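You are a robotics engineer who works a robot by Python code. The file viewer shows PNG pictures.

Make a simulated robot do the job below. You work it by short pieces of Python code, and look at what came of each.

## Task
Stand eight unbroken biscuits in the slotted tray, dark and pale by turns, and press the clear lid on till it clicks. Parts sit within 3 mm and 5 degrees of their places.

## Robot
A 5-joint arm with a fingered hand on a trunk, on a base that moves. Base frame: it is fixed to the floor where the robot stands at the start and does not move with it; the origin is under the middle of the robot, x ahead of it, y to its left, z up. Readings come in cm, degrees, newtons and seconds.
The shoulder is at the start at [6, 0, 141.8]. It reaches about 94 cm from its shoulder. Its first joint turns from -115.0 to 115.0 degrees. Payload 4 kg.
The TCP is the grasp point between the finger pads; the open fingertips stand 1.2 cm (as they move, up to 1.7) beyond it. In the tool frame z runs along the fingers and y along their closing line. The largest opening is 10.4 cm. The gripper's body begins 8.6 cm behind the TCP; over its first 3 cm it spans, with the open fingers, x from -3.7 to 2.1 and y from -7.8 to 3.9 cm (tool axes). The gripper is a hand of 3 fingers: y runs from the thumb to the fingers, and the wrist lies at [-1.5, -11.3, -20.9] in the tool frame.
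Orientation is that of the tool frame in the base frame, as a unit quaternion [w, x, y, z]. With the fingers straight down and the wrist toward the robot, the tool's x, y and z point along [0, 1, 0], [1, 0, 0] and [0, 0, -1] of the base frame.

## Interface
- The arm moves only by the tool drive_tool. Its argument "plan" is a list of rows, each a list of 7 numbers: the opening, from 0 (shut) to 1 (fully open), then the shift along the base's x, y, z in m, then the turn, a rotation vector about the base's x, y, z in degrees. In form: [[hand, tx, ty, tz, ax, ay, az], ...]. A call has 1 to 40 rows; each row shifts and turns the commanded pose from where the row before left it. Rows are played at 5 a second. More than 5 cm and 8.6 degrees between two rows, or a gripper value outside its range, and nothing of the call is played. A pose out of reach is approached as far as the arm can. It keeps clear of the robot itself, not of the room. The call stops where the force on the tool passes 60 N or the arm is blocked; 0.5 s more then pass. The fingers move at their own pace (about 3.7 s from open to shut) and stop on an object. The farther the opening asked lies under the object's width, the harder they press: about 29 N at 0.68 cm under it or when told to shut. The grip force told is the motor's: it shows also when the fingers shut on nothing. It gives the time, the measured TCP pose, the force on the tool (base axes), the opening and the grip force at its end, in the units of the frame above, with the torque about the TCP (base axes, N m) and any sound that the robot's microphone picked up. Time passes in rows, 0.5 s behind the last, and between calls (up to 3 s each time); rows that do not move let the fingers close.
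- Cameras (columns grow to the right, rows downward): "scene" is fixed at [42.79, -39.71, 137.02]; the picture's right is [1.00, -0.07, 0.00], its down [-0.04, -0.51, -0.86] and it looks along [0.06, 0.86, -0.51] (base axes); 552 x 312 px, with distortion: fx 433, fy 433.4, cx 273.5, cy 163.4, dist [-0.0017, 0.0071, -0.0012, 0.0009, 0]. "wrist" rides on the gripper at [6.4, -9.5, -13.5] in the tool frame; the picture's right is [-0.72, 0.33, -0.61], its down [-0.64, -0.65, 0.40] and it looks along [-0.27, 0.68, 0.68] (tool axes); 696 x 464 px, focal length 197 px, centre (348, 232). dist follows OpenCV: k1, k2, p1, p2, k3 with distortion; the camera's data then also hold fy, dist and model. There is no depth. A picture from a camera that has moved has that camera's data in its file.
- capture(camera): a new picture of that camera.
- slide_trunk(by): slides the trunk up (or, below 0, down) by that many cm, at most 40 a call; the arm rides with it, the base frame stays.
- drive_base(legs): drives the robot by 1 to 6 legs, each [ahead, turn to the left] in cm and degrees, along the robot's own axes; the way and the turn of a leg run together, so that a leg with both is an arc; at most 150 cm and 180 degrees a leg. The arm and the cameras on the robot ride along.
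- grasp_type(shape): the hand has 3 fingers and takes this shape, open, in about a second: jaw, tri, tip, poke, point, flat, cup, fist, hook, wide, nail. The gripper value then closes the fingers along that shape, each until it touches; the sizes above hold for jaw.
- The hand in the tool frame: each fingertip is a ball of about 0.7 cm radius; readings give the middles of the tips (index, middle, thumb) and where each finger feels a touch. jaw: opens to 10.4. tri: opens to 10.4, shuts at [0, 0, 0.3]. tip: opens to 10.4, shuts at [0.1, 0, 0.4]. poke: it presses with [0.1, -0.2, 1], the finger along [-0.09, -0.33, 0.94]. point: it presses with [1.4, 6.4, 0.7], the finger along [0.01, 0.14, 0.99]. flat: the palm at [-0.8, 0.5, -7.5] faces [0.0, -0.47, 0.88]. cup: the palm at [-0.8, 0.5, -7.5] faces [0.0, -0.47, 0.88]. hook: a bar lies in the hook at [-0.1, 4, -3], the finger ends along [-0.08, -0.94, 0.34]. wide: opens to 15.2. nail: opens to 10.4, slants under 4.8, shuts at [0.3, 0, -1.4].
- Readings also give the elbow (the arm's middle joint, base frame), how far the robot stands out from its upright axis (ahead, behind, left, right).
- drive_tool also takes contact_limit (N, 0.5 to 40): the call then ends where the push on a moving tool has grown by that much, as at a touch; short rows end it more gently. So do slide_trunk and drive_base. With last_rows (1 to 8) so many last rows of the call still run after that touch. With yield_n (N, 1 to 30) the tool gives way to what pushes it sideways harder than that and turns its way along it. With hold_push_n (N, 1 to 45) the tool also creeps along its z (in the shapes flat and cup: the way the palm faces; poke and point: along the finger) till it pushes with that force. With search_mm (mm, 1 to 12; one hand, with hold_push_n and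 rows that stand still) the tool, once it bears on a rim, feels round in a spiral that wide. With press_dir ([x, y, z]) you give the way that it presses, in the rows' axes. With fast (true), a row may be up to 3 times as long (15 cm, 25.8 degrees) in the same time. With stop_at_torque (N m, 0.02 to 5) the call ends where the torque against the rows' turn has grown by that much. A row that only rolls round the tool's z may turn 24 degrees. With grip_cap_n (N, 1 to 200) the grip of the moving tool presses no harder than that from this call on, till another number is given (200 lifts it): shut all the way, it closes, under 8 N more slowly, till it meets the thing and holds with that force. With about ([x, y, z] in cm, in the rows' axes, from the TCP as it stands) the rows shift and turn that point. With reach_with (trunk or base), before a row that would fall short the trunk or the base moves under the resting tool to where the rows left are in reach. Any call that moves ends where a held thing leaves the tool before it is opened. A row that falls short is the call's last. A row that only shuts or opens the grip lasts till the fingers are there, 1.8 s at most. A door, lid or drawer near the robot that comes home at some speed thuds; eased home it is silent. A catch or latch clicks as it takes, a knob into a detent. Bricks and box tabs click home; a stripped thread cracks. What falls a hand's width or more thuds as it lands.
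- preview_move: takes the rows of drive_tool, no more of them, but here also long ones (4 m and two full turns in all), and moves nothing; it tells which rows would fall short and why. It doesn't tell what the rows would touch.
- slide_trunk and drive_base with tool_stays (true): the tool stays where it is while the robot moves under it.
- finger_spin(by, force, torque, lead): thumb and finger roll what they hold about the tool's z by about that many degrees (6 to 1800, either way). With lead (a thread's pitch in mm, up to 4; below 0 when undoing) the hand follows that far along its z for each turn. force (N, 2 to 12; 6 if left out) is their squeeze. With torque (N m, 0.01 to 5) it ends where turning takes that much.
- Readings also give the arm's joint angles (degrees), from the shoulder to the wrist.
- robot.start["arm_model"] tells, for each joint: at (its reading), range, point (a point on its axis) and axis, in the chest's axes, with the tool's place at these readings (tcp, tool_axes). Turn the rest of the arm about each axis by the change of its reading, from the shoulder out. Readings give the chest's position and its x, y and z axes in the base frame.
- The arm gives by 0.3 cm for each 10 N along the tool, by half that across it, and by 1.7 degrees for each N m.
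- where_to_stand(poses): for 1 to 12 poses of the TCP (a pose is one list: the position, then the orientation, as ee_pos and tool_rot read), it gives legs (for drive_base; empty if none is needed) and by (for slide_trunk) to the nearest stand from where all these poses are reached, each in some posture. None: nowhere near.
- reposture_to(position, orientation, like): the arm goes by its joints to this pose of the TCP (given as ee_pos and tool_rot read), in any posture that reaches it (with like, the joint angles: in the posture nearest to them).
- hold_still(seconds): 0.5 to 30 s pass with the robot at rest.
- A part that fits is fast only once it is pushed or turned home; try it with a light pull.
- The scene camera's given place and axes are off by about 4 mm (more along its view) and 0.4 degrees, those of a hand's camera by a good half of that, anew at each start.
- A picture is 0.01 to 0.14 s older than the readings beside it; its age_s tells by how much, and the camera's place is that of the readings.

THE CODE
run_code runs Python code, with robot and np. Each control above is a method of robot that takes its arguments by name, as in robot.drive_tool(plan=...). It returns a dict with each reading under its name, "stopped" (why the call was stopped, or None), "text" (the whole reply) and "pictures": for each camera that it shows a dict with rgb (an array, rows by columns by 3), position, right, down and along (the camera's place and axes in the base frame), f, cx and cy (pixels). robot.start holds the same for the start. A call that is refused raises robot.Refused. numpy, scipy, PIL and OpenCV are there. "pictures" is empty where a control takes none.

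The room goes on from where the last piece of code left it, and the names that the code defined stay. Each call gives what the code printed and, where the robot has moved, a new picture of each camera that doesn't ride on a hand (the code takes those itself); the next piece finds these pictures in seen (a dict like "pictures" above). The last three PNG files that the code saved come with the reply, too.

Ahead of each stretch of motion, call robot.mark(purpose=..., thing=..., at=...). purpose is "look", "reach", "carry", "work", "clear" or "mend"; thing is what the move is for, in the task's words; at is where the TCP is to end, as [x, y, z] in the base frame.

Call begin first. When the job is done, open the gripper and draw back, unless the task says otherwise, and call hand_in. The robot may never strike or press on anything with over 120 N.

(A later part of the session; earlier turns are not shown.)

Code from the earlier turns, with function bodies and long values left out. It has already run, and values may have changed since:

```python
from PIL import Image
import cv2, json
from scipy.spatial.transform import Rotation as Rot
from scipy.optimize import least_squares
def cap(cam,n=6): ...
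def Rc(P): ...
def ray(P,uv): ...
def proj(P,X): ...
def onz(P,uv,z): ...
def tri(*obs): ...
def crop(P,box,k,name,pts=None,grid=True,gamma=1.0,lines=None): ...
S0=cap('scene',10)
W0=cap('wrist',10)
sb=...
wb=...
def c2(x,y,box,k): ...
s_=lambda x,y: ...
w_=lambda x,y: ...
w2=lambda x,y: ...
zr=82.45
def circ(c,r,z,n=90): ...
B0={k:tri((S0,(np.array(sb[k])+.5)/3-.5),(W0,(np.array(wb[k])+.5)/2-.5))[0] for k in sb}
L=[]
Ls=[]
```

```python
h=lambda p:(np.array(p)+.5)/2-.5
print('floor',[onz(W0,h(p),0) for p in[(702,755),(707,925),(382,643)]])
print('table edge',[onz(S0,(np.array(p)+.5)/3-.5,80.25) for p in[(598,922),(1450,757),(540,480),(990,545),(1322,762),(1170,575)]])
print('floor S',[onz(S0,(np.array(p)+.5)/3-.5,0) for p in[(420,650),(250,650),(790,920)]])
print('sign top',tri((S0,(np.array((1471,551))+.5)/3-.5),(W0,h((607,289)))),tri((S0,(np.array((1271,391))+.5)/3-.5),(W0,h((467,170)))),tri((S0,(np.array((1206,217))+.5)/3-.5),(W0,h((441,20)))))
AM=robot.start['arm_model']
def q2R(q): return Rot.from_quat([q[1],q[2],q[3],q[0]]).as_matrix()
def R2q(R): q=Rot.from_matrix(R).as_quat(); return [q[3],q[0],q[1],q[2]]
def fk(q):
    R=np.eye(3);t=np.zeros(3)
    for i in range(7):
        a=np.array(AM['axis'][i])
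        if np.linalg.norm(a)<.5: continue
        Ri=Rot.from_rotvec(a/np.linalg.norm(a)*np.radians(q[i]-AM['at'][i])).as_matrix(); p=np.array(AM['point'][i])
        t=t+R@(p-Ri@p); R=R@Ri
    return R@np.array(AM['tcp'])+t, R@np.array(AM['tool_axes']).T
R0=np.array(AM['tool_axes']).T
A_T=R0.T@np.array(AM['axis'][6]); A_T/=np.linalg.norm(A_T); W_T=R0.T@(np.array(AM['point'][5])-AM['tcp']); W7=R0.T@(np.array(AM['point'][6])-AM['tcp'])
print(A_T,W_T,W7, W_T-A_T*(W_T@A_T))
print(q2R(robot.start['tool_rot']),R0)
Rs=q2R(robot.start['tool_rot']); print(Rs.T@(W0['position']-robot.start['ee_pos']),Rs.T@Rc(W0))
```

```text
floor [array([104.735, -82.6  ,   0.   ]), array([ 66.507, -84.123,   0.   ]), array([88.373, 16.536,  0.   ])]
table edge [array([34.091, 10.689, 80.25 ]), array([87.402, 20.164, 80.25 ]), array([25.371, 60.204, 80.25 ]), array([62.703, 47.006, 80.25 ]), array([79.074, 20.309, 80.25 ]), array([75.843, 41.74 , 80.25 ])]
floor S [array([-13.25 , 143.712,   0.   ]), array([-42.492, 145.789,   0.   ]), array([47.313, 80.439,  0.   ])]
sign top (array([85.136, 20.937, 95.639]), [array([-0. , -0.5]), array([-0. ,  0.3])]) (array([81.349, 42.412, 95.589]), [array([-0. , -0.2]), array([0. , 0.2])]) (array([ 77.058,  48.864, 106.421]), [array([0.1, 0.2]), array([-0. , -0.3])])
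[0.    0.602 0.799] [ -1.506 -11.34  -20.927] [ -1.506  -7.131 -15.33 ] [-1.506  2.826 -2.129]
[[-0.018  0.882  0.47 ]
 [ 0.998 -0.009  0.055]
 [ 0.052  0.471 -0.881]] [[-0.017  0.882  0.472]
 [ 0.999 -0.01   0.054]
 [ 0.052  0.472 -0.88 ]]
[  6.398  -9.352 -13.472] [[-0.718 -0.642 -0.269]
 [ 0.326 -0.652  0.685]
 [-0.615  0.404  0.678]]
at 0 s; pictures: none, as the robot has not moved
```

```python
ex,ey,ez=np.eye(3)
def RV(ax,deg): return Rot.from_rotvec(np.array(ax,float)*np.radians(deg)).as_matrix()
A_T=np.array([0,A_T[1],A_T[2]]);A_T/=np.linalg.norm(A_T)
RB=np.array([A_T,ex,np.cross(A_T,ex)])  # tool -> local (x=roll axis, y=tool x)
def shoulder(r):
    return np.array(r['chest position'])+np.array(r['chest axes']).T@np.array([6,-0.01,0])
def poseR(p,pitch,roll,sh):
    Rl=RV(ey,pitch)@RV(ex,roll)@RB
    lat=-(Rl@W_T)[1]; d=np.array(p[:2])-sh[:2]
    yaw=np.degrees(np.arctan2(d[1],d[0])-np.arcsin(lat/np.linalg.norm(d)))
    return RV(ez,yaw)@Rl
def ypr(R):
    return Rot.from_matrix(R@RB.T).as_euler('ZYX',degrees=True)
r=robot.start; print(ypr(Rs), ypr(poseR(r['ee_pos'],*ypr(Rs)[1:],shoulder(r))))
def solve_n(pt,off,nt,nw,sh,guess):
    # tool point off at world pt, tool direction nt along nw
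    def f(x):
        R=poseR(x[:3],x[3],x[4],sh); return np.r_[x[:3]+R@off-pt,30*(R@nt-nw)]
    s=least_squares(f,np.r_[pt,guess]); x=s.x
    return x,poseR(x[:3],x[3],x[4],sh),np.linalg.norm(s.fun)
def joints(p,R,sh,head):
    Rh=RV(ez,head); pc=Rh.T@(np.array(p)-sh)+[6,0,0]; Rc_=Rh.T@R
    y=ypr(Rc_)
    def f(x):
        a,b=fk([x[0],x[1],0,x[2],0,x[3],x[4]]); return np.r_[a-pc,30*Rot.from_matrix(b@Rc_.T).as_rotvec()]
    s=least_squares(f,[-y[0],100,90,-70,y[2]]); return s.x,np.linalg.norm(s.fun)
TY=9.8; TX=RV(ez,TY)@ex; TYv=RV(ez,TY)@ey; TC=np.array([38.27,27.35,82.45])
nb=lambda b:np.array([np.sin(np.radians(b)),0,np.cos(np.radians(b))])
for sh in (np.array([14,-11,135.]),np.array([12,-13,135.]),np.array([15,-9,141.8])):
    print(sh)
    for i in (0,2,4,7):
        pt=TC+TYv*(3.5-i)*1.58+[0,0,1]
        for b in (20,25,30,35,40):
            x,R,e=solve_n(pt,np.zeros(3),nb(b),TYv,sh,[25,70])
            print(i,b,x[3:],'phi',round(np.degrees(np.arcsin(R[2,1])),1),'e',round(e,2),joints(x[:3],R,sh,0)[0].round())
    for k in ('P1','P4'):
        x,R,e=solve_n(B0[k],np.zeros(3),nb(30),-ez,sh,[45,40]); print(k,x[3:],np.degrees(np.arctan2(R[1,1],R[0,1])),joints(x[:3],R,sh,0))
```

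```text
[ 2.398 24.843  3.315] [ 2.456 24.843  3.315]
[ 14. -11. 135.]
0 20 [-0.687 58.056] phi 25.5 e 0.39 [ -58.  111.   82. -104.   58.]
0 25 [11.952 65.061] phi 11.8 e 0.0 [-58. 103.  92. -93.  65.]
0 30 [20.793 67.512] phi 4.1 e 0.0 [-58.  97.  98. -84.  68.]
0 35 [27.839 67.859] phi -0.9 e 0.0 [-58.  93. 102. -76.  68.]
0 40 [34.214 67.377] phi -4.8 e 0.0 [-58.  89. 104. -68.  67.]
2 20 [-0.726 58.011] phi 25.5 e 1.52 [ -56.  112.   84. -107.   58.]
2 25 [-1.296 50.871] phi 31.2 e 0.47 [ -55.  112.   85. -108.   51.]
2 30 [12.806 58.761] phi 15.7 e 0.0 [-55. 103.  96. -96.  59.]
2 35 [22.659 61.846] phi 6.7 e 0.0 [-55.  96. 103. -86.  62.]
2 40 [30.338 62.562] phi 0.8 e 0.0 [-55.  91. 106. -77.  63.]
4 20 [-0.768 57.964] phi 25.6 e 2.74 [ -54.  113.   87. -111.   58.]
4 25 [-1.371 50.793] phi 31.3 e 1.7 [ -53.  113.   88. -112.   51.]
4 30 [-1.892 44.377] phi 36.2 e 0.5 [ -53.  112.   88. -112.   44.]
4 35 [14.08  53.209] phi 18.5 e 0.0 [-52. 102. 101. -99.  53.]
4 40 [24.754 56.542] phi 8.5 e 0.0 [-52.  95. 107. -87.  57.]
7 20 [-0.837 57.886] phi 25.7 e 4.73 [ -51.  115.   90. -116.   58.]
7 25 [-1.491 50.667] phi 31.4 e 3.71 [ -50.  114.   91. -116.   51.]
7 30 [-2.057 44.219] phi 36.4 e 2.53 [ -50.  114.   91. -117.   44.]
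7 35 [-2.539 38.481] phi 40.6 e 1.21 [ -49.  114.   91. -118.   38.]
7 40 [ 6.155 40.434] phi 32.7 e 0.0 [ -48.  108.   99. -111.   40.]
P1 [ 43.759 -43.81 ] 86.45014221466204 (array([-52.888,  96.338,  48.807, -11.384, -43.806]), np.float64(0.0014446904559387269))
P4 [ 43.759 -43.81 ] 75.98585132261623 (array([-42.425,  81.907, 106.   , -54.147, -43.807]), np.float64(0.0020004809091739243))
[ 12. -13. 135.]
0 20 [-0.648 58.1  ] phi 25.4 e 0.7 [-57. 111.  78. -99.  58.]
0 25 [ 8.635 61.397] phi 16.7 e 0.0 [-57. 105.  86. -92.  61.]
0 30 [19.09  65.544] phi 6.6 e 0.0 [-57.  98.  93. -82.  66.]
0 35 [26.636 66.389] phi 0.9 e 0.0 [-57.  93.  97. -73.  66.]
0 40 [33.288 66.167] phi -3.5 e 0.0 [-57.  89. 100. -65.  66.]
2 20 [-0.682 58.061] phi 25.4 e 1.8 [ -55.  111.   81. -103.   58.]
2 25 [-1.219 50.953] phi 31.0 e 0.74 [ -55.  111.   82. -104.   51.]
2 30 [10.193 56.104] phi 19.4 e 0.0 [-54. 103.  91. -95.  56.]
2 35 [21.288 60.375] phi 8.6 e 0.0 [-54.  96.  98. -83.  60.]
2 40 [29.367 61.448] phi 2.1 e 0.0 [-54.  91. 102. -74.  61.]
4 20 [-0.719 58.019] phi 25.5 e 2.98 [ -54.  112.   84. -107.   58.]
4 25 [-1.283 50.885] phi 31.1 e 1.93 [ -53.  112.   85. -107.   51.]
4 30 [-1.773 44.491] phi 36.0 e 0.7 [ -52.  111.   85. -108.   44.]
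4 35 [12.224 51.48 ] phi 21.0 e 0.0 [-52. 102.  96. -96.  51.]
4 40 [23.749 55.544] phi 9.9 e 0.0 [-52.  95. 103. -84.  56.]
7 20 [-0.778 57.952] phi 25.6 e 4.89 [ -51.  113.   88. -111.   58.]
7 25 [-1.387 50.776] phi 31.3 e 3.86 [ -50.  113.   88. -112.   51.]
7 30 [-1.914 44.356] phi 36.2 e 2.66 [ -49.  113.   89. -113.   44.]
7 35 [-2.366 38.632] phi 40.4 e 1.31 [ -49.  112.   89. -114.   39.]
7 40 [ 4.434 39.088] phi 34.9 e 0.0 [ -48.  108.   95. -109.   39.]
P1 [ 43.759 -43.81 ] 86.1494491571715 (array([-52.588, 103.41 ,  32.604,  -2.253, -43.806]), np.float64(0.001459952837352364))
P4 [ 43.759 -43.81 ] 76.13082169900494 (array([-42.57 ,  81.939, 101.432, -49.611, -43.807]), np.float64(0.001985008696735223))
[ 15.   -9.  141.8]
0 20 [-0.723 58.015] phi 25.5 e 0.51 [ -58.  125.   64. -100.   58.]
0 25 [10.7   63.663] phi 13.7 e 0.0 [-57. 116.  77. -93.  64.]
0 30 [20.107 66.711] phi 5.1 e 0.0 [-57. 110.  85. -85.  67.]
0 35 [27.349 67.254] phi -0.1 e 0.0 [-57. 105.  90. -78.  67.]
0 40 [33.835 66.877] phi -4.3 e 0.0 [-57. 101.  93. -70.  67.]
2 20 [-0.766 57.966] phi 25.6 e 1.68 [ -56.  125.   67. -104.   58.]
2 25 [-1.367 50.797] phi 31.3 e 0.65 [ -55.  125.   68. -105.   51.]
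2 30 [10.926 56.843] phi 18.3 e 0.0 [-55. 116.  81. -96.  57.]
2 35 [21.642 60.751] phi 8.1 e 0.0 [-55. 109.  90. -87.  61.]
2 40 [29.614 61.728] phi 1.8 e 0.0 [-55. 104.  95. -79.  62.]
4 20 [-0.814 57.912] phi 25.6 e 2.95 [ -54.  126.   70. -107.   58.]
4 25 [-1.449 50.711] phi 31.4 e 1.93 [ -53.  126.   71. -108.   51.]
4 30 [-2.    44.274] phi 36.3 e 0.73 [ -52.  125.   71. -109.   44.]
4 35 [11.493 50.808] phi 22.0 e 0.0 [ -52.  116.   85. -100.   51.]
4 40 [23.348 55.152] phi 10.4 e 0.0 [-52. 108.  94. -89.  55.]
7 20 [-0.889 57.826] phi 25.8 e 5.01 [ -51.  127.   73. -111.   58.]
7 25 [-1.582 50.571] phi 31.6 e 4.02 [ -50.  127.   74. -112.   51.]
7 30 [-2.18  44.101] phi 36.6 e 2.85 [ -49.  127.   74. -113.   44.]
7 35 [-2.692 38.349] phi 40.8 e 1.55 [ -48.  127.   75. -114.   38.]
7 40 [-3.126 33.229] phi 44.4 e 0.14 [ -47.  126.   75. -115.   33.]
P1 [ 43.759 -43.81 ] 86.10999274215501 (array([-52.548, 108.699,  36.06 , -10.999, -43.807]), np.float64(0.001341834120042155))
P4 [ 43.759 -43.81 ] 74.97350999855789 (array([-41.412,  93.515,  96.927, -56.681, -43.807]), np.float64(0.0018473485450058852))
at 0 s; pictures: none, as the robot has not moved
```

```python
for D,an in ((44,63),(44,64.5),(44,66),(44,67.5)):
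    sh=np.r_[TC[:2]-D*np.array([np.cos(np.radians(an)),np.sin(np.radians(an))]),141.8]
    print(D,an,sh)
    for i in (0,2,4,7):
        pt=TC+TYv*(3.5-i)*1.58+[0,0,1]; o=[]
        for b in (20,25,30,35,40):
            x,R,e=solve_n(pt,np.zeros(3),nb(b),TYv,sh,[25,70])
            o.append((b,round(float(np.degrees(np.arcsin(R[2,1]))),1) if e<.01 else None))
        print('  ',i,o)
    x,R,e=solve_n(B0['P1'],np.zeros(3),nb(25),-ez,sh,[45,40]); print('  P1',np.degrees(np.arctan2(R[1,1],R[0,1])),joints(x[:3],R,sh,0))
def arc(legs,x=0,y=0,th=0):
    for a,t in legs:
        t=np.radians(t); c=a*np.sinc(t/2/np.pi); x+=c*np.cos(th+t/2); y+=c*np.sin(th+t/2); th+=t
    return np.array([x,y,np.degrees(th),x+6*np.cos(th),y+6*np.sin(th)])
print(arc([[8,-75],[12,75]]),arc([[5,-70],[15,60]]))
```

```text
44 63 [ 18.294 -11.854 141.8  ]
   0 [(20, -5.8), (25, -7.7), (30, -9.5), (35, -11.4), (40, -13.3)]
   2 [(20, 5.5), (25, 0.2), (30, -3.5), (35, -6.6), (40, -9.4)]
   4 [(20, None), (25, 13.3), (30, 4.9), (35, -0.3), (40, -4.4)]
   7 [(20, None), (25, None), (30, None), (35, 15.5), (40, 6.7)]
  P1 85.10988074928012 (array([-55.828, 110.327,  30.674,  -4.631, -37.765]), np.float64(0.0014147673294334583))
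44 64.5 [ 19.328 -12.364 141.8  ]
   0 [(20, -10.6), (25, -11.4), (30, -12.5), (35, -13.9), (40, -15.4)]
   2 [(20, -1.9), (25, -4.8), (30, -7.3), (35, -9.6), (40, -11.8)]
   4 [(20, 15.1), (25, 5.0), (30, -0.2), (35, -4.0), (40, -7.3)]
   7 [(20, None), (25, None), (30, 19.7), (35, 8.8), (40, 2.3)]
  P1 86.05566446267979 (array([-56.774, 109.728,  32.004,  -5.361, -37.765]), np.float64(0.0013661399558331595))
44 66 [ 20.374 -12.846 141.8  ]
   0 [(20, -14.7), (25, -14.8), (30, -15.3), (35, -16.2), (40, -17.3)]
   2 [(20, -7.6), (25, -9.1), (30, -10.6), (35, -12.3), (40, -14.1)]
   4 [(20, 3.4), (25, -1.2), (30, -4.5), (35, -7.4), (40, -10.0)]
   7 [(20, None), (25, 31.6), (30, 10.4), (35, 3.4), (40, -1.6)]
  P1 87.00254914472104 (array([-57.721, 109.138,  33.329,  -6.096, -37.765]), np.float64(0.0013168429543851657))
44 67.5 [ 21.432 -13.301 141.8  ]
   0 [(20, -18.4), (25, -17.8), (30, -17.9), (35, -18.3), (40, -19.1)]
   2 [(20, -12.4), (25, -12.8), (30, -13.7), (35, -14.8), (40, -16.2)]
   4 [(20, -3.9), (25, -6.2), (30, -8.3), (35, -10.4), (40, -12.5)]
   7 [(20, None), (25, 11.2), (30, 3.8), (35, -1.1), (40, -5.0)]
  P1 87.95060634942315 (array([-58.669, 108.555,  34.65 ,  -6.834, -37.765]), np.float64(0.0012668744954852556))
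[ 14.758 -11.324   0.     20.758 -11.324] [ 14.819 -11.9   -10.     20.727 -12.942]
at 0 s; pictures: none, as the robot has not moved
```

```python
robot.mark(purpose='reach',thing='biscuit',at=[34.5,2.9,95.6])
r=robot.grasp_type(shape='tip'); print(r['text'])
S1=cap('scene');W1=cap('wrist')
R=q2R(r['tool_rot']);p=np.array(r['ee_pos'])
T=p+np.array(r['fingertips'])@R.T
crop(S1,(40,185,260,312),6,'s.png',gamma=0.6,pts=proj(S1,T))
crop(W1,(250,150,560,400),4,'w.png',pts=proj(W1,T))
```

```text
time: 0.9
ee_pos: [34.49, 2.9, 95.57]
tool_rot: [0.153, 0.684, 0.687, 0.191]
force: [0.6, -0.1, 0.1]
moment: [-0.01, 0.01, 0.01]
opening: 9.86
finger_force: 0.0
shape: tip
fingertips: [[0.12, 5.85, 0.35], [-0.93, -0.28, -4.1], [-0.01, -5.93, 0.2]]
joint angles: [-2.3, 96.5, 0.0, 133.4, 0.0, -115.2, 3.3]
elbow: [39.34, 1.44, 134.34]
trunk travel left (down, up): [-93.1, 5.9]
robot x, y, heading: [0.04, -0.35, 0.1]
stands out: [46.5, 28.6, 32.6, 32.6]
chest position: [0.04, -0.02, 141.78]
chest axes: [[1.0, 0.0, 0.0], [0.0, 1.0, -0.0001], [0.0, 0.0001, 1.0]]
at 1 s; pictures: scene, s.png, w.png
```

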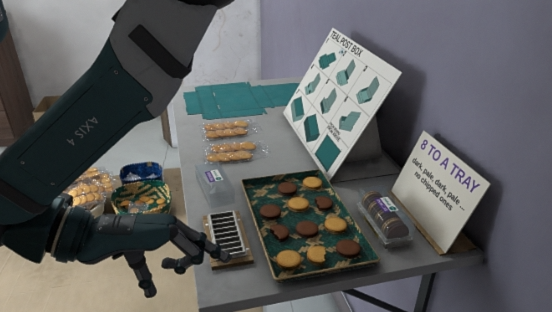

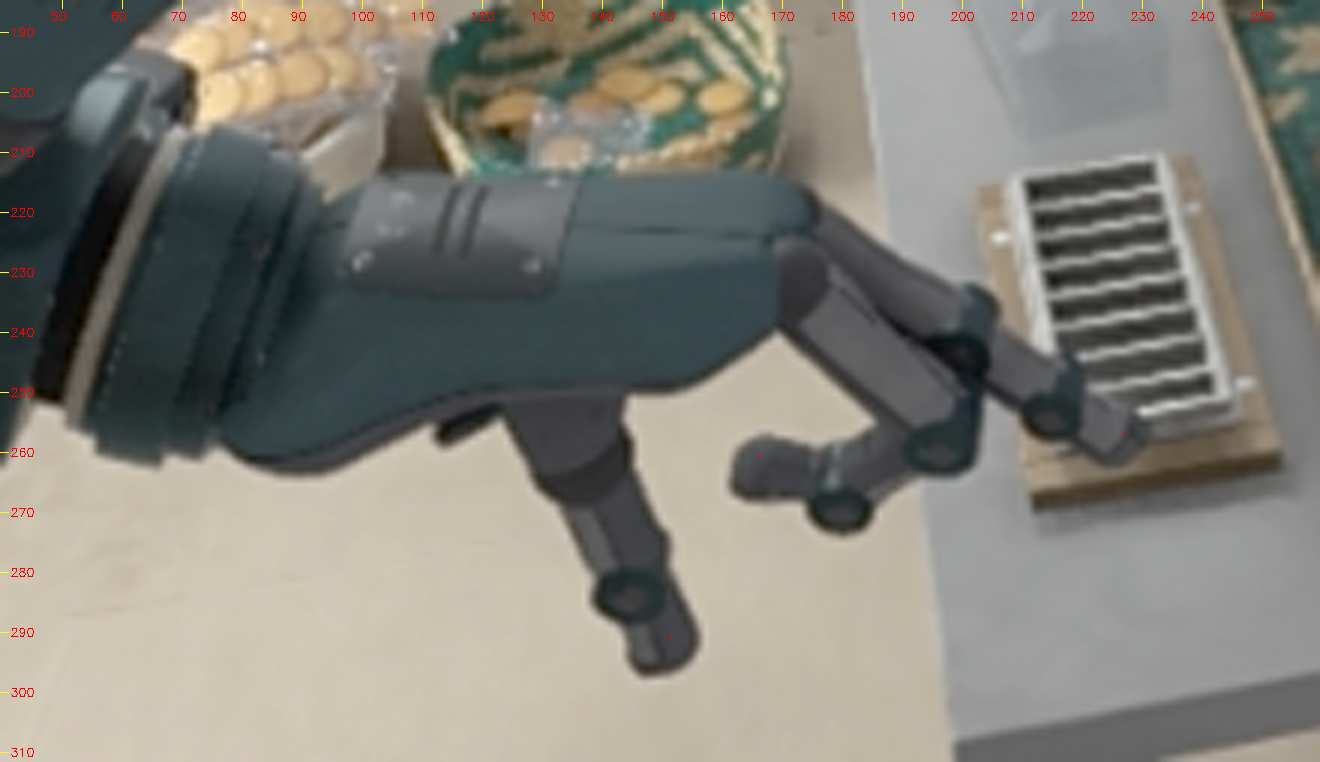

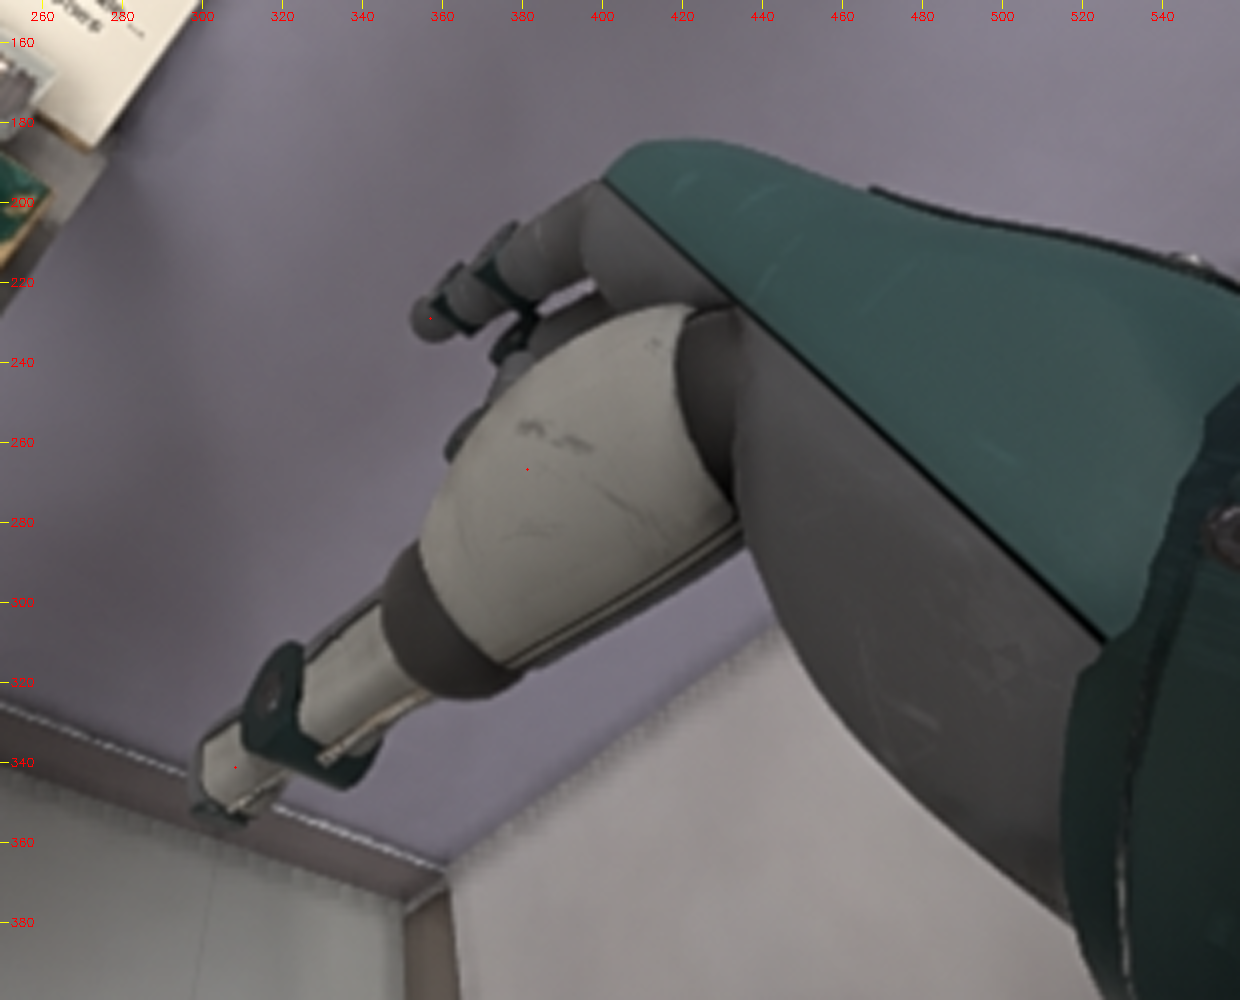

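```python
s=least_squares(lambda x:arc([[2.5,x[0]],[x[1],-30-x[0]]])[3:]-[19.1,-12.25],[-38,14]).x
legs=[[2.5,float(s[0])],[float(s[1]),float(-30-s[0])]];print(legs,arc(legs))
robot.mark(purpose='reach',thing='biscuits and slotted tray',at=[45.2,-24.0,95.6])
r=robot.drive_base(legs=legs);print(r['text']);SH=shoulder(r);print(SH)
```

```text
[[2.5, -41.61439880539404], [14.350158073932688, 11.614398805394039]] [ 13.904  -9.25  -30.     19.1   -12.25 ]
time: 4.2
ee_pos: [45.15, -23.63, 95.72]
tool_rot: [0.197, 0.838, 0.487, 0.145]
force: [-1.3, -0.6, 0.4]
moment: [-0.04, -0.02, 0.0]
opening: 9.85
finger_force: 0.1
shape: tip
fingertips: [[0.0, 5.76, 0.17], [-0.87, -0.32, -4.68], [-0.02, -5.99, 0.23]]
joint angles: [-2.4, 96.5, 0.0, 133.5, 0.0, -115.2, 3.3]
elbow: [48.68, -27.41, 134.04]
trunk travel left (down, up): [-93.1, 5.9]
robot x, y, heading: [13.86, -9.46, -29.8]
stands out: [46.3, 28.6, 32.6, 32.6]
chest position: [13.74, -9.08, 141.84]
chest axes: [[0.868, -0.4966, 0.0015], [0.4966, 0.868, 0.0], [-0.0013, 0.0007, 1.0]]
[ 18.943 -12.068 141.849]
at 4 s; pictures: scene
```

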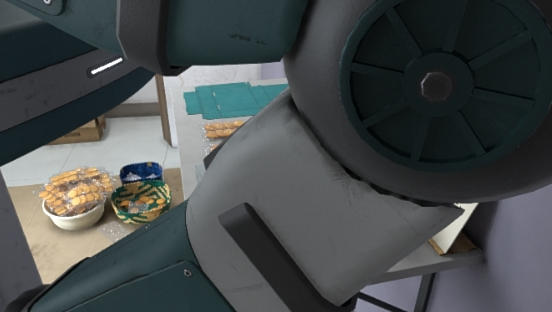

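```python
from scipy.interpolate import BSpline
LOG=[];VIEWS=[dict(W0,p=np.array(robot.start['ee_pos']),R=Rs)]
def cur5(r):
    R=q2R(r['tool_rot']);return np.r_[r['ee_pos'],ypr(R)[1:]]
def path5(ctrl,vmax=3.5,wmax=7.5,ramp=3):
    ctrl=np.array(ctrl,float);n=len(ctrl);k=min(2,n-1)
    kn=np.r_[[0]*k,np.linspace(0,1,n-k+1),[1]*k]; sp=BSpline(kn,ctrl,k)
    u=np.linspace(0,1,300);X=sp(u);Rr=Rot.from_matrix([poseR(x[:3],x[3],x[4],SH) for x in X])
    d=np.maximum(np.linalg.norm(np.diff(X[:,:3],axis=0),axis=1)/vmax,np.degrees((Rr[1:]*Rr[:-1].inv()).magnitude())/wmax)
    s=np.r_[0,np.cumsum(d+1e-9)]
    for N in range(1,200):
        i=np.arange(N);w=np.minimum(1,np.minimum(i+1,N-i)/ramp)
        if w.sum()>=s[-1]:break
    return sp(np.interp(np.cumsum(w)/w.sum()*s[-1],s,u))
def rows5(x0,X,hand):
    p=x0[:3];R=poseR(p,x0[3],x0[4],SH);rows=[]
    H=np.broadcast_to(hand,len(X))
    for x,hd in zip(X,H):
        R2=poseR(x[:3],x[3],x[4],SH)
        rows.append([float(hd),*((x[:3]-p)/100).tolist(),*np.degrees(Rot.from_matrix(R2@R.T).as_rotvec()).tolist()]);p=x[:3];R=R2
    return rows
def show(r):
    print('\n'.join(l for l in r['text'].split('\n') if not l.startswith(('elbow','trunk t','robot x','stands','chest ax','shape'))))
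def go(ctrl,hand,vmax=3.5,wmax=7.5,ramp=3,pre=[],post=[],quiet=False,**kw):
    global r,CMD
    X=path5([CMD]+list(ctrl),vmax,wmax,ramp)
    rows=list(pre)+rows5(CMD,X,hand)+list(post)
    r=robot.drive_tool(plan=rows,**kw);LOG.append(r)
    CMD=X[-1].copy() if not r['stopped'] else cur5(r)
    if not quiet: show(r)
    print('rows',len(rows),'stopped',r['stopped'],'err',cur5(r)-X[-1],'yaw err',ypr(q2R(r['tool_rot']))[0]-ypr(poseR(X[-1][:3],*X[-1][3:],SH))[0])
    return r
def view(n=6):
    P=cap('wrist',n);P['p']=np.array(r['ee_pos']);P['R']=q2R(r['tool_rot']);P['tips']=np.array(r['fingertips']);VIEWS.append(P);return P
CMD=cur5(r)
OFF=np.array([0.03,0,0.3])
x,R,e=solve_n(np.r_[B0['P4'][:2],87.0],OFF,nb(22),-ez,SH,[45,-40]);print(x,e)
ctrl=[np.r_[50,10,95,x[3],x[4]],x]
print(robot.preview_move(plan=rows5(CMD,path5([CMD]+ctrl),0.56))['text'])
robot.mark(purpose='reach',thing='pale biscuit',at=x[:3].tolist())
go(ctrl,0.56)
W=view();crop(W,(0,0,696,464),2,'w.png')
S2=cap('scene');crop(S2,(150,130,420,312),5,'s.png',gamma=0.7)
```

```text
[ 49.865  20.028  87.289  47.771 -33.874] 2.501121185314948e-13
would fall short: row 11, 12, 13, 14, 15, 16, 17, 18 (row 11: the arm would meet the robot's body; short by 0.4 cm and 1.0 degrees; another posture of the arm reaches the last pose; with reach_with the robot looks for a place from which the rows are in reach)
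fingertips at the last pose, as now bent (base frame): [[51.7, 25.5, 87.0], [49.0, 19.9, 91.8], [48.3, 14.2, 87.0]]
time: 7.0
ee_pos: [48.63, 1.04, 93.6]
tool_rot: [0.17, 0.411, 0.896, 0.018]
force: [0.4, -0.9, 0.6]
moment: [0.02, 0.02, 0.01]
opening: 5.79
finger_force: 0.0
fingertips: [[-0.09, 3.63, 0.39], [-0.97, -0.42, -4.81], [0.03, -3.62, 0.31]]
joint angles: [-53.9, 81.8, 0.0, 133.2, 0.0, -84.6, -22.4]
out of reach, approached as far as the arm can: row 12 (row 12: the arm would meet the robot's body; short by 3.1 cm and 7.0 degrees)
joints allow a turn about the tool's z of: [0.0, 0.0]
chest position: [14.01, -9.25, 141.83]
rows 18 stopped None err [ -1.235 -18.988   6.311  -7.337  11.514] yaw err -22.749509922938124
at 7 s; pictures: scene, w.png, s.png
```

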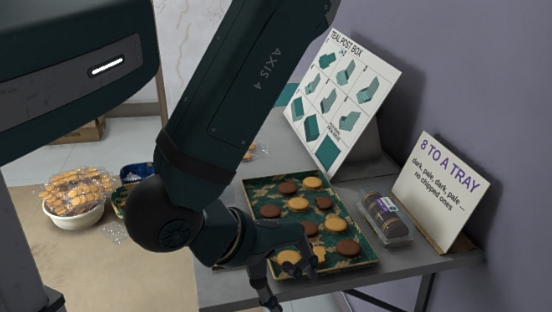

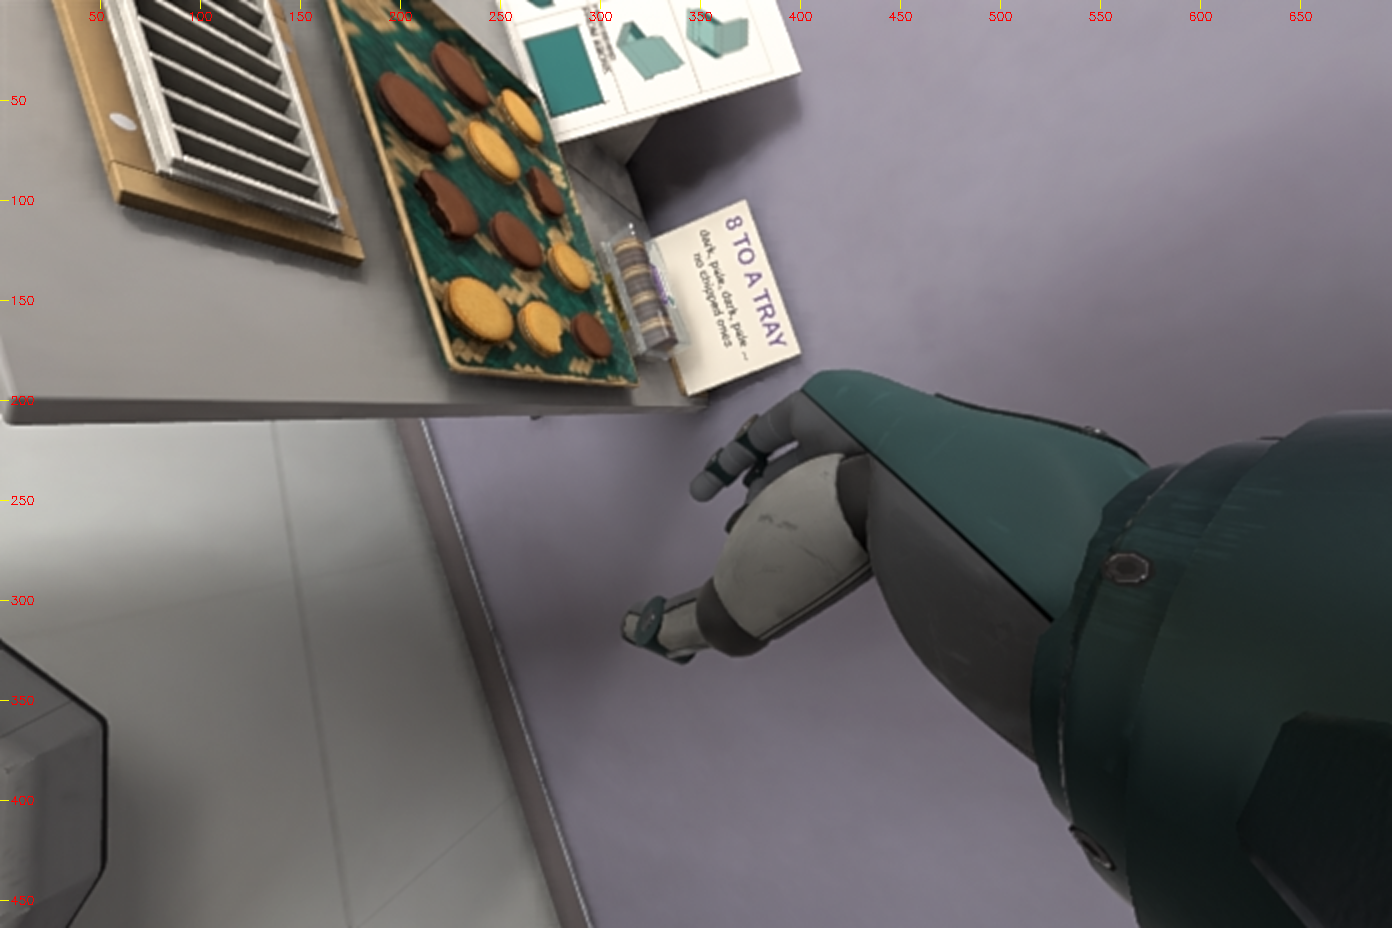

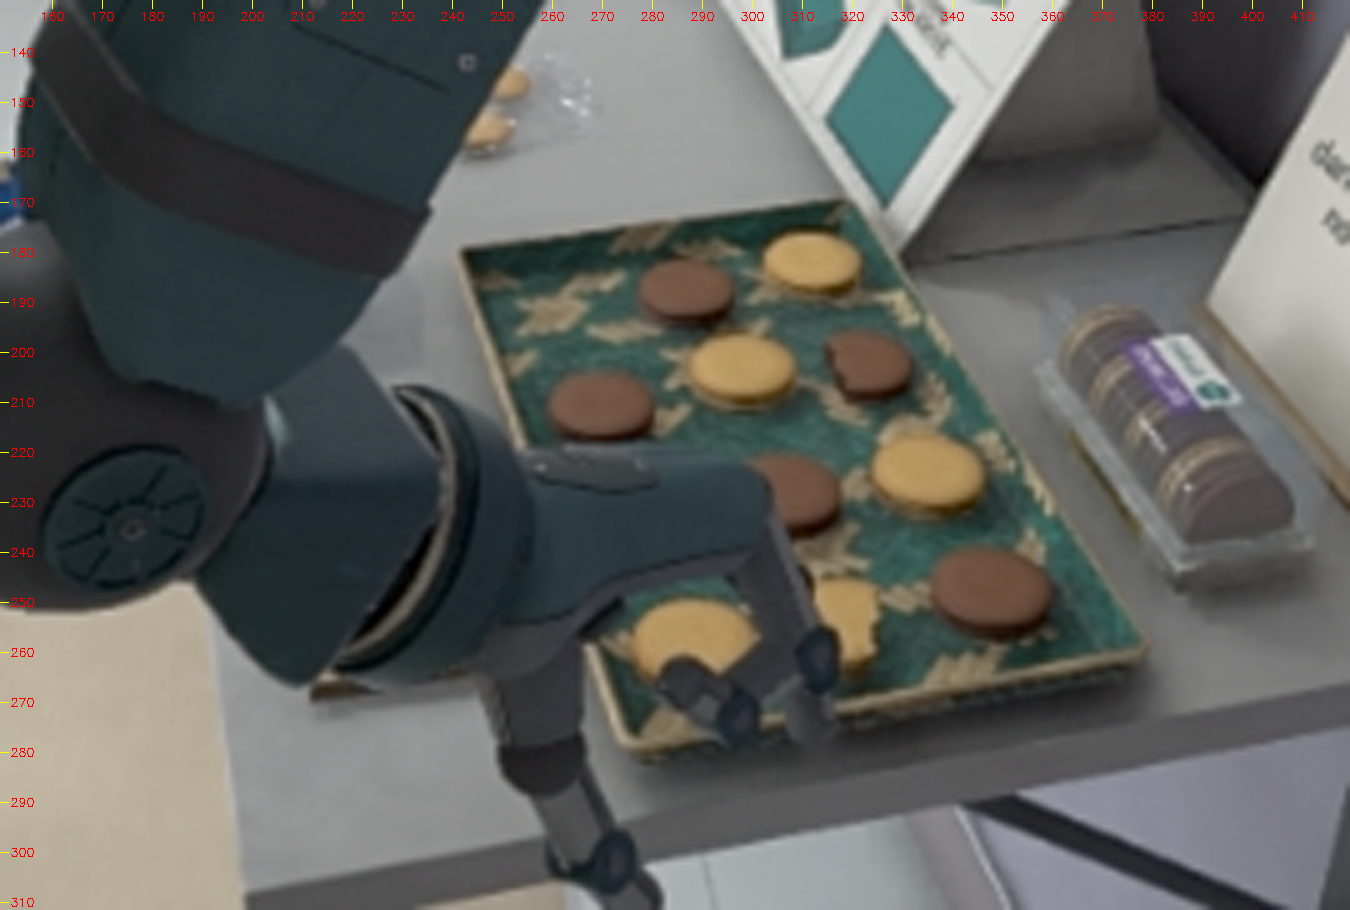

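```python
CMD=cur5(r);SH=(SH+shoulder(r))/2;print(SH,CMD)
def prev(ctrl,hand=0.56,x0=None,**k):
    X=path5([CMD]+list(ctrl),**k); return robot.preview_move(plan=rows5(CMD,X,hand))['text'].split('\n')[0]
xa=x.copy()
for mid in ([50,10,93],[54,7,93],[57,7,93]):
    print(mid,prev([np.r_[mid,44,-27],xa]))
for i,b in ((0,22),(2,20),(4,29),(6,36),(7,40),(7,35)):
    pt=TC+TYv*(3.5-i)*1.58+[0,0,1]
    xs,R,e=solve_n(pt,OFF,nb(b),TYv,SH,[25,70])
    X=np.vstack([path5([CMD,np.r_[56,7,93,44,-27],xa],5,8.6,1),path5([xa,xs+[0,0,6,0,0],xs],5,8.6,1)])
    print(i,b,xs,round(e,2),'phi',np.degrees(np.arcsin(R[2,1])).round(1),joints(xs[:3],R,SH,-29.8)[0].round(),robot.preview_move(plan=rows5(CMD,X,.56))['text'])
```

```text
[ 19.079 -12.152 141.839] [ 48.63    1.04   93.6    40.434 -22.36 ]
[50, 10, 93] would fall short: row 1, 2, 3, 4, 5, 6, 7, 8 (row 1: the arm would meet the robot's body; short by 1.2 cm and 2.0 degrees; another posture of the arm reaches the last pose; with reach_with the robot looks for a place from which the rows are in reach)
[54, 7, 93] every row is in reach
[57, 7, 93] every row is in reach
0 22 [37.391 32.516 83.534 22.977 83.974] 0.0 phi -9.1 [-93. 109.  84. -81.  84.] would fall short: row 19 (row 19: the arm would meet the robot's body; short by 2.8 cm and 7.0 degrees; the last pose is in reach with the trunk moved by -5.0 cm; with reach_with the robot looks for a place from which the rows are in reach)
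fingertips at the last pose, as now bent (base frame): [[40.8, 33.8, 82.9], [37.9, 28.1, 84.6], [33.7, 32.4, 84.1]]
2 20 [37.915 29.397 83.524 15.208 76.815] 0.0 phi 1.0 [-91. 115.  82. -91.  77.] would fall short: row 16, 17, 18 (row 16: the arm would meet the robot's body; short by 0.5 cm and 3.0 degrees; the last pose is in reach with the trunk moved by -10.0 cm; with reach_with the robot looks for a place from which the rows are in reach)
fingertips at the last pose, as now bent (base frame): [[41.4, 30.7, 83.5], [38.3, 24.9, 84.3], [34.2, 29.3, 83.4]]
4 29 [38.445 26.298 83.569 20.796 69.112] 0.0 phi 3.0 [-88. 111.  90. -91.  69.] would fall short: row 16, 17 (row 16: the arm would meet the robot's body; short by 0.5 cm and 3.0 degrees; the last pose is in reach with the trunk moved by -10.0 cm; with reach_with the robot looks for a place from which the rows are in reach)
fingertips at the last pose, as now bent (base frame): [[41.9, 27.6, 83.7], [38.8, 22.0, 85.1], [34.8, 26.2, 83.3]]
6 36 [38.975 23.199 83.602 24.859 62.728] 0.0 phi 4.5 [-85. 109.  97. -90.  63.] would fall short: row 17 (row 17: the arm would meet the robot's body; short by 2.6 cm and 6.0 degrees; the last pose is in reach with the trunk moved by -5.0 cm; with reach_with the robot looks for a place from which the rows are in reach)
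fingertips at the last pose, as now bent (base frame): [[42.5, 24.4, 83.7], [39.2, 19.1, 85.7], [35.3, 23.1, 83.2]]
7 40 [39.242 21.653 83.619 27.93  59.855] 0.0 phi 4.2 [-83. 107. 100. -89.  60.] would fall short: row 16 (row 16: the arm would meet the robot's body; short by 1.7 cm and 5.0 degrees; the last pose is in reach with the trunk moved by -5.0 cm; with reach_with the robot looks for a place from which the rows are in reach)
fingertips at the last pose, as now bent (base frame): [[42.7, 22.8, 83.7], [39.4, 17.7, 86.0], [35.6, 21.5, 83.2]]
7 35 [39.227 21.637 83.595 19.206 58.215] 0.0 phi 11.5 [-83. 113.  94. -98.  58.] would fall short: row 15, 16 (row 15: the arm would meet the robot's body; short by 0.9 cm and 6.0 degrees; the last pose is in reach with the trunk moved by -10.0 cm; with reach_with the robot looks for a place from which the rows are in reach)
fingertips at the last pose, as now bent (base frame): [[42.7, 22.9, 84.1], [39.2, 17.5, 85.5], [35.7, 21.6, 82.7]]
at 7 s; pictures: scene
```

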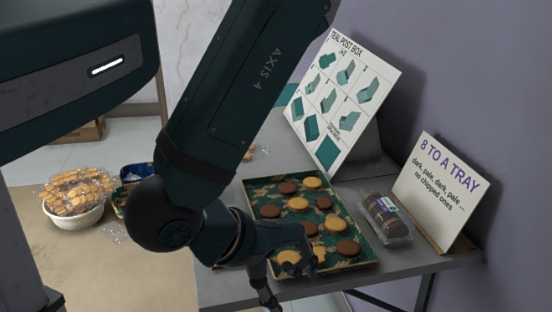

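```python
PLAN=[('P4',22),('D3',22),('P1',20),('D2',25),('P2',29),('D1',32),('P3',36),('D4',39)]
for dz in (10,15,20,25):
  print('dz',dz)
  up=np.array([0,0,dz,0,0])
  for i,(k,b) in enumerate(PLAN):
    pt=TC+TYv*(3.5-i)*1.58+[0,0,0.5]
    xs,R,e=solve_n(pt,OFF,nb(b),TYv,SH,[25,70]);xp,Rp,e=solve_n(B0[k]-[0,0,.5],OFF,nb(b),-ez,SH,[45,-40])
    xs=xs+up;xp=xp+up
    X=np.vstack([path5([CMD,np.r_[64,3,93,44,-27],xp],9,16,1),path5([xp,xp+[0,0,9,0,0],xs+[0,0,9,0,0],xs],5,8.6,1)])
    print(i,k,joints(xs[:3],R,SH,-29.8)[0].round(),joints(xp[:3],Rp,SH,-29.8)[0].round(),len(X),robot.preview_move(plan=rows5(CMD,X,.56))['text'].split('\n')[0][:150])
```

```text
dz 10
0 P4 [-93.  94. 105. -85.  84.] [-77.  75. 114. -52. -34.] 17 every row is in reach
1 D3 [-92.  95. 105. -90.  81.] [-80.  76.  98. -37. -34.] 18 every row is in reach
2 P1 [-91.  99. 104. -98.  77.] [-86.  88.  60.  -9. -31.] 20 every row is in reach
3 D2 [-89.  97. 108. -96.  73.] [-90.  77.  97. -38. -38.] 20 every row is in reach
4 P2 [-88.  96. 111. -96.  69.] [-86.  80.  87. -33. -43.] 19 every row is in reach
5 D1 [-87.  95. 113. -96.  66.] [-91.  83.  78. -28. -46.] 21 every row is in reach
6 P3 [-85.  94. 116. -95.  63.] [-77.  80.  92. -42. -50.] 18 every row is in reach
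7 D4 [-83.  93. 118. -95.  60.] [-71.  80.  99. -51. -53.] 18 every row is in reach
dz 15
0 P4 [-93.  85. 114. -86.  84.] [-77.  66. 121. -50. -34.] 17 every row is in reach
1 D3 [-92.  87. 115. -91.  81.] [-80.  68. 105. -35. -34.] 18 every row is in reach
2 P1 [-91.  91. 113. -99.  77.] [-86.  79.  68.  -9. -31.] 20 every row is in reach
3 D2 [-89.  89. 117. -98.  73.] [-90.  69. 104. -36. -38.] 20 every row is in reach
4 P2 [-88.  88. 120. -97.  69.] [-86.  72.  94. -31. -43.] 19 every row is in reach
5 D1 [-87.  87. 122. -98.  66.] [-91.  75.  85. -28. -46.] 21 every row is in reach
6 P3 [-85.  86. 125. -96.  63.] [-77.  72.  99. -41. -50.] 18 every row is in reach
7 D4 [-83.  85. 127. -96.  60.] [-71.  72. 106. -50. -53.] 18 would fall short: row 14, 15, 16, 17, 18 (row 14: the arm would meet the robot's body; short by 0.5 cm and 2.0 degrees; another posture of the arm rea
dz 20
0 P4 [-93.  77. 122. -86.  84.] [-77.  57. 127. -47. -34.] 18 every row is in reach
1 D3 [-92.  79. 123. -91.  81.] [-80.  60. 110. -33. -34.] 18 every row is in reach
2 P1 [ -91.   83.  122. -100.   77.] [-86.  72.  74.  -7. -31.] 20 every row is in reach
3 D2 [-89.  81. 125. -98.  73.] [-90.  61. 109. -34. -38.] 20 every row is in reach
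4 P2 [-88.  79. 128. -97.  69.] [-86.  64. 100. -29. -43.] 19 every row is in reach
5 D1 [-87.  79. 131. -98.  66.] [-91.  67.  91. -26. -46.] 21 would fall short: row 19, 20, 21 (row 19: the arm would meet the robot's body; short by 0.5 cm and 2.0 degrees; another posture of the arm reaches the
6 P3 [-85.  77. 133. -96.  63.] [-77.  64. 105. -39. -50.] 18 would fall short: row 15, 16, 17, 18 (row 15: the arm would meet the robot's body; short by 1.0 cm and 4.0 degrees; the last pose is in reach with the
7 D4 [-83.  77. 135. -96.  60.] [-71.  64. 113. -48. -53.] 18 would fall short: row 14, 15, 16, 17, 18 (row 14: the arm would meet the robot's body; short by 1.6 cm and 7.0 degrees; the last pose is in reach with
dz 25
0 P4 [-93.  68. 129. -84.  84.] [-77.  48. 132. -42. -34.] 18 every row is in reach
1 D3 [-92.  70. 130. -89.  81.] [-80.  52. 115. -29. -34.] 18 every row is in reach
2 P1 [-91.  74. 130. -99.  77.] [-86.  65.  79.  -5. -31.] 20 every row is in reach
3 D2 [-89.  72. 133. -97.  73.] [-90.  53. 114. -30. -38.] 20 would fall short: row 18, 19, 20 (row 18: the arm would meet the robot's body; short by 0.7 cm and 5.0 degrees; another posture of the arm reaches the
4 P2 [-88.  70. 136. -96.  69.] [-86.  56. 104. -26. -43.] 19 would fall short: row 17, 18, 19 (row 17: the arm would meet the robot's body; short by 0.8 cm and 4.0 degrees; the last pose is in reach with the tru
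5 D1 [-87.  70. 138. -96.  66.] [-91.  60.  96. -23. -46.] 21 would fall short: row 19, 20, 21 (row 19: the arm would meet the robot's body; short by 1.2 cm and 5.0 degrees; the last pose is in reach with the tru
6 P3 [-85.  68. 141. -94.  63.] [-77.  56. 110. -35. -50.] 19 would fall short: row 16, 17, 18, 19 (row 16: the arm would meet the robot's body; short by 1.1 cm and 5.0 degrees; no clear posture reaches the last 
7 D4 [-83.  67. 143. -94.  60.] [-71.  55. 118. -44. -53.] 18 would fall short: row 14, 15, 16, 17, 18 (row 14: the arm would meet the robot's body; short by 1.6 cm and 7.0 degrees; no clear posture reaches the l
at 7 s; pictures: scene
```

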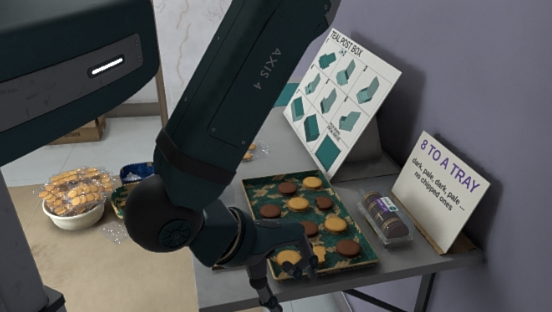

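```python
def go(ctrl,hand,vmax=3.5,wmax=7.5,ramp=3,pre=[],post=[],quiet=False,X=None,**kw):
    global r,CMD
    if X is None: X=path5([CMD]+list(ctrl),vmax,wmax,ramp)
    if callable(hand): hand=hand(len(X))
    rows=list(pre)+rows5(CMD,X,hand)+list(post)
    t=robot.preview_move(plan=rows)['text']
    if not t.startswith('every row'): raise RuntimeError(t)
    r=robot.drive_tool(plan=rows,**kw);LOG.append(r)
    CMD=X[-1].copy() if not r['stopped'] and 'out of reach' not in r['text'] else cur5(r)
    if not quiet: show(r)
    print('rows',len(rows),'stopped',r['stopped'],'err',cur5(r)-X[-1],'yaw err',round(ypr(q2R(r['tool_rot']))[0]-ypr(poseR(X[-1][:3],*X[-1][3:],SH))[0],2))
    return r
robot.mark(purpose='reach',thing='pale biscuit',at=xa[:3].tolist())
go([np.r_[57,7,95,44,-27],xa+[0,0,10.3,0,0]],0.56)
Wa=view();crop(Wa,(0,0,696,464),2,'w0.png')
r=robot.slide_trunk(by=-10.3);show(r);CMD[2]-=10.3;print(cur5(r)-CMD,shoulder(r))
W=view();crop(W,(0,0,696,464),2,'w.png')
S2=cap('scene');crop(S2,(150,130,420,312),5,'s.png',gamma=0.7)
```

```text
time: 9.2
ee_pos: [50.13, 20.21, 97.73]
tool_rot: [0.188, 0.14, 0.972, -0.028]
force: [-0.2, -0.2, 0.1]
moment: [-0.02, 0.01, 0.03]
opening: 5.79
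finger_force: 0.1
fingertips: [[-0.09, 3.63, 0.39], [-0.97, -0.42, -4.81], [0.03, -3.62, 0.31]]
joint angles: [-77.0, 64.0, 0.0, 122.6, 0.0, -48.9, -33.9]
joints allow a turn about the tool's z of: [0.0, 0.0]
chest position: [14.01, -9.13, 141.87]
rows 9 stopped None err [0.265 0.182 0.141 0.133 0.054] yaw err 0.0
time: 11.0
ee_pos: [50.12, 20.34, 87.37]
tool_rot: [0.188, 0.139, 0.972, -0.027]
force: [0.1, 0.2, 0.0]
moment: [-0.01, 0.0, 0.0]
opening: 5.79
finger_force: 0.1
fingertips: [[-0.09, 3.63, 0.39], [-0.97, -0.42, -4.81], [0.03, -3.62, 0.31]]
joint angles: [-77.1, 63.9, 0.0, 122.7, 0.0, -48.8, -33.8]
chest position: [13.95, -9.13, 131.35]
[0.255 0.312 0.081 0.058 0.131] [ 19.154 -12.115 131.351]
at 11 s; pictures: scene, w0.png, w.png, s.png
```

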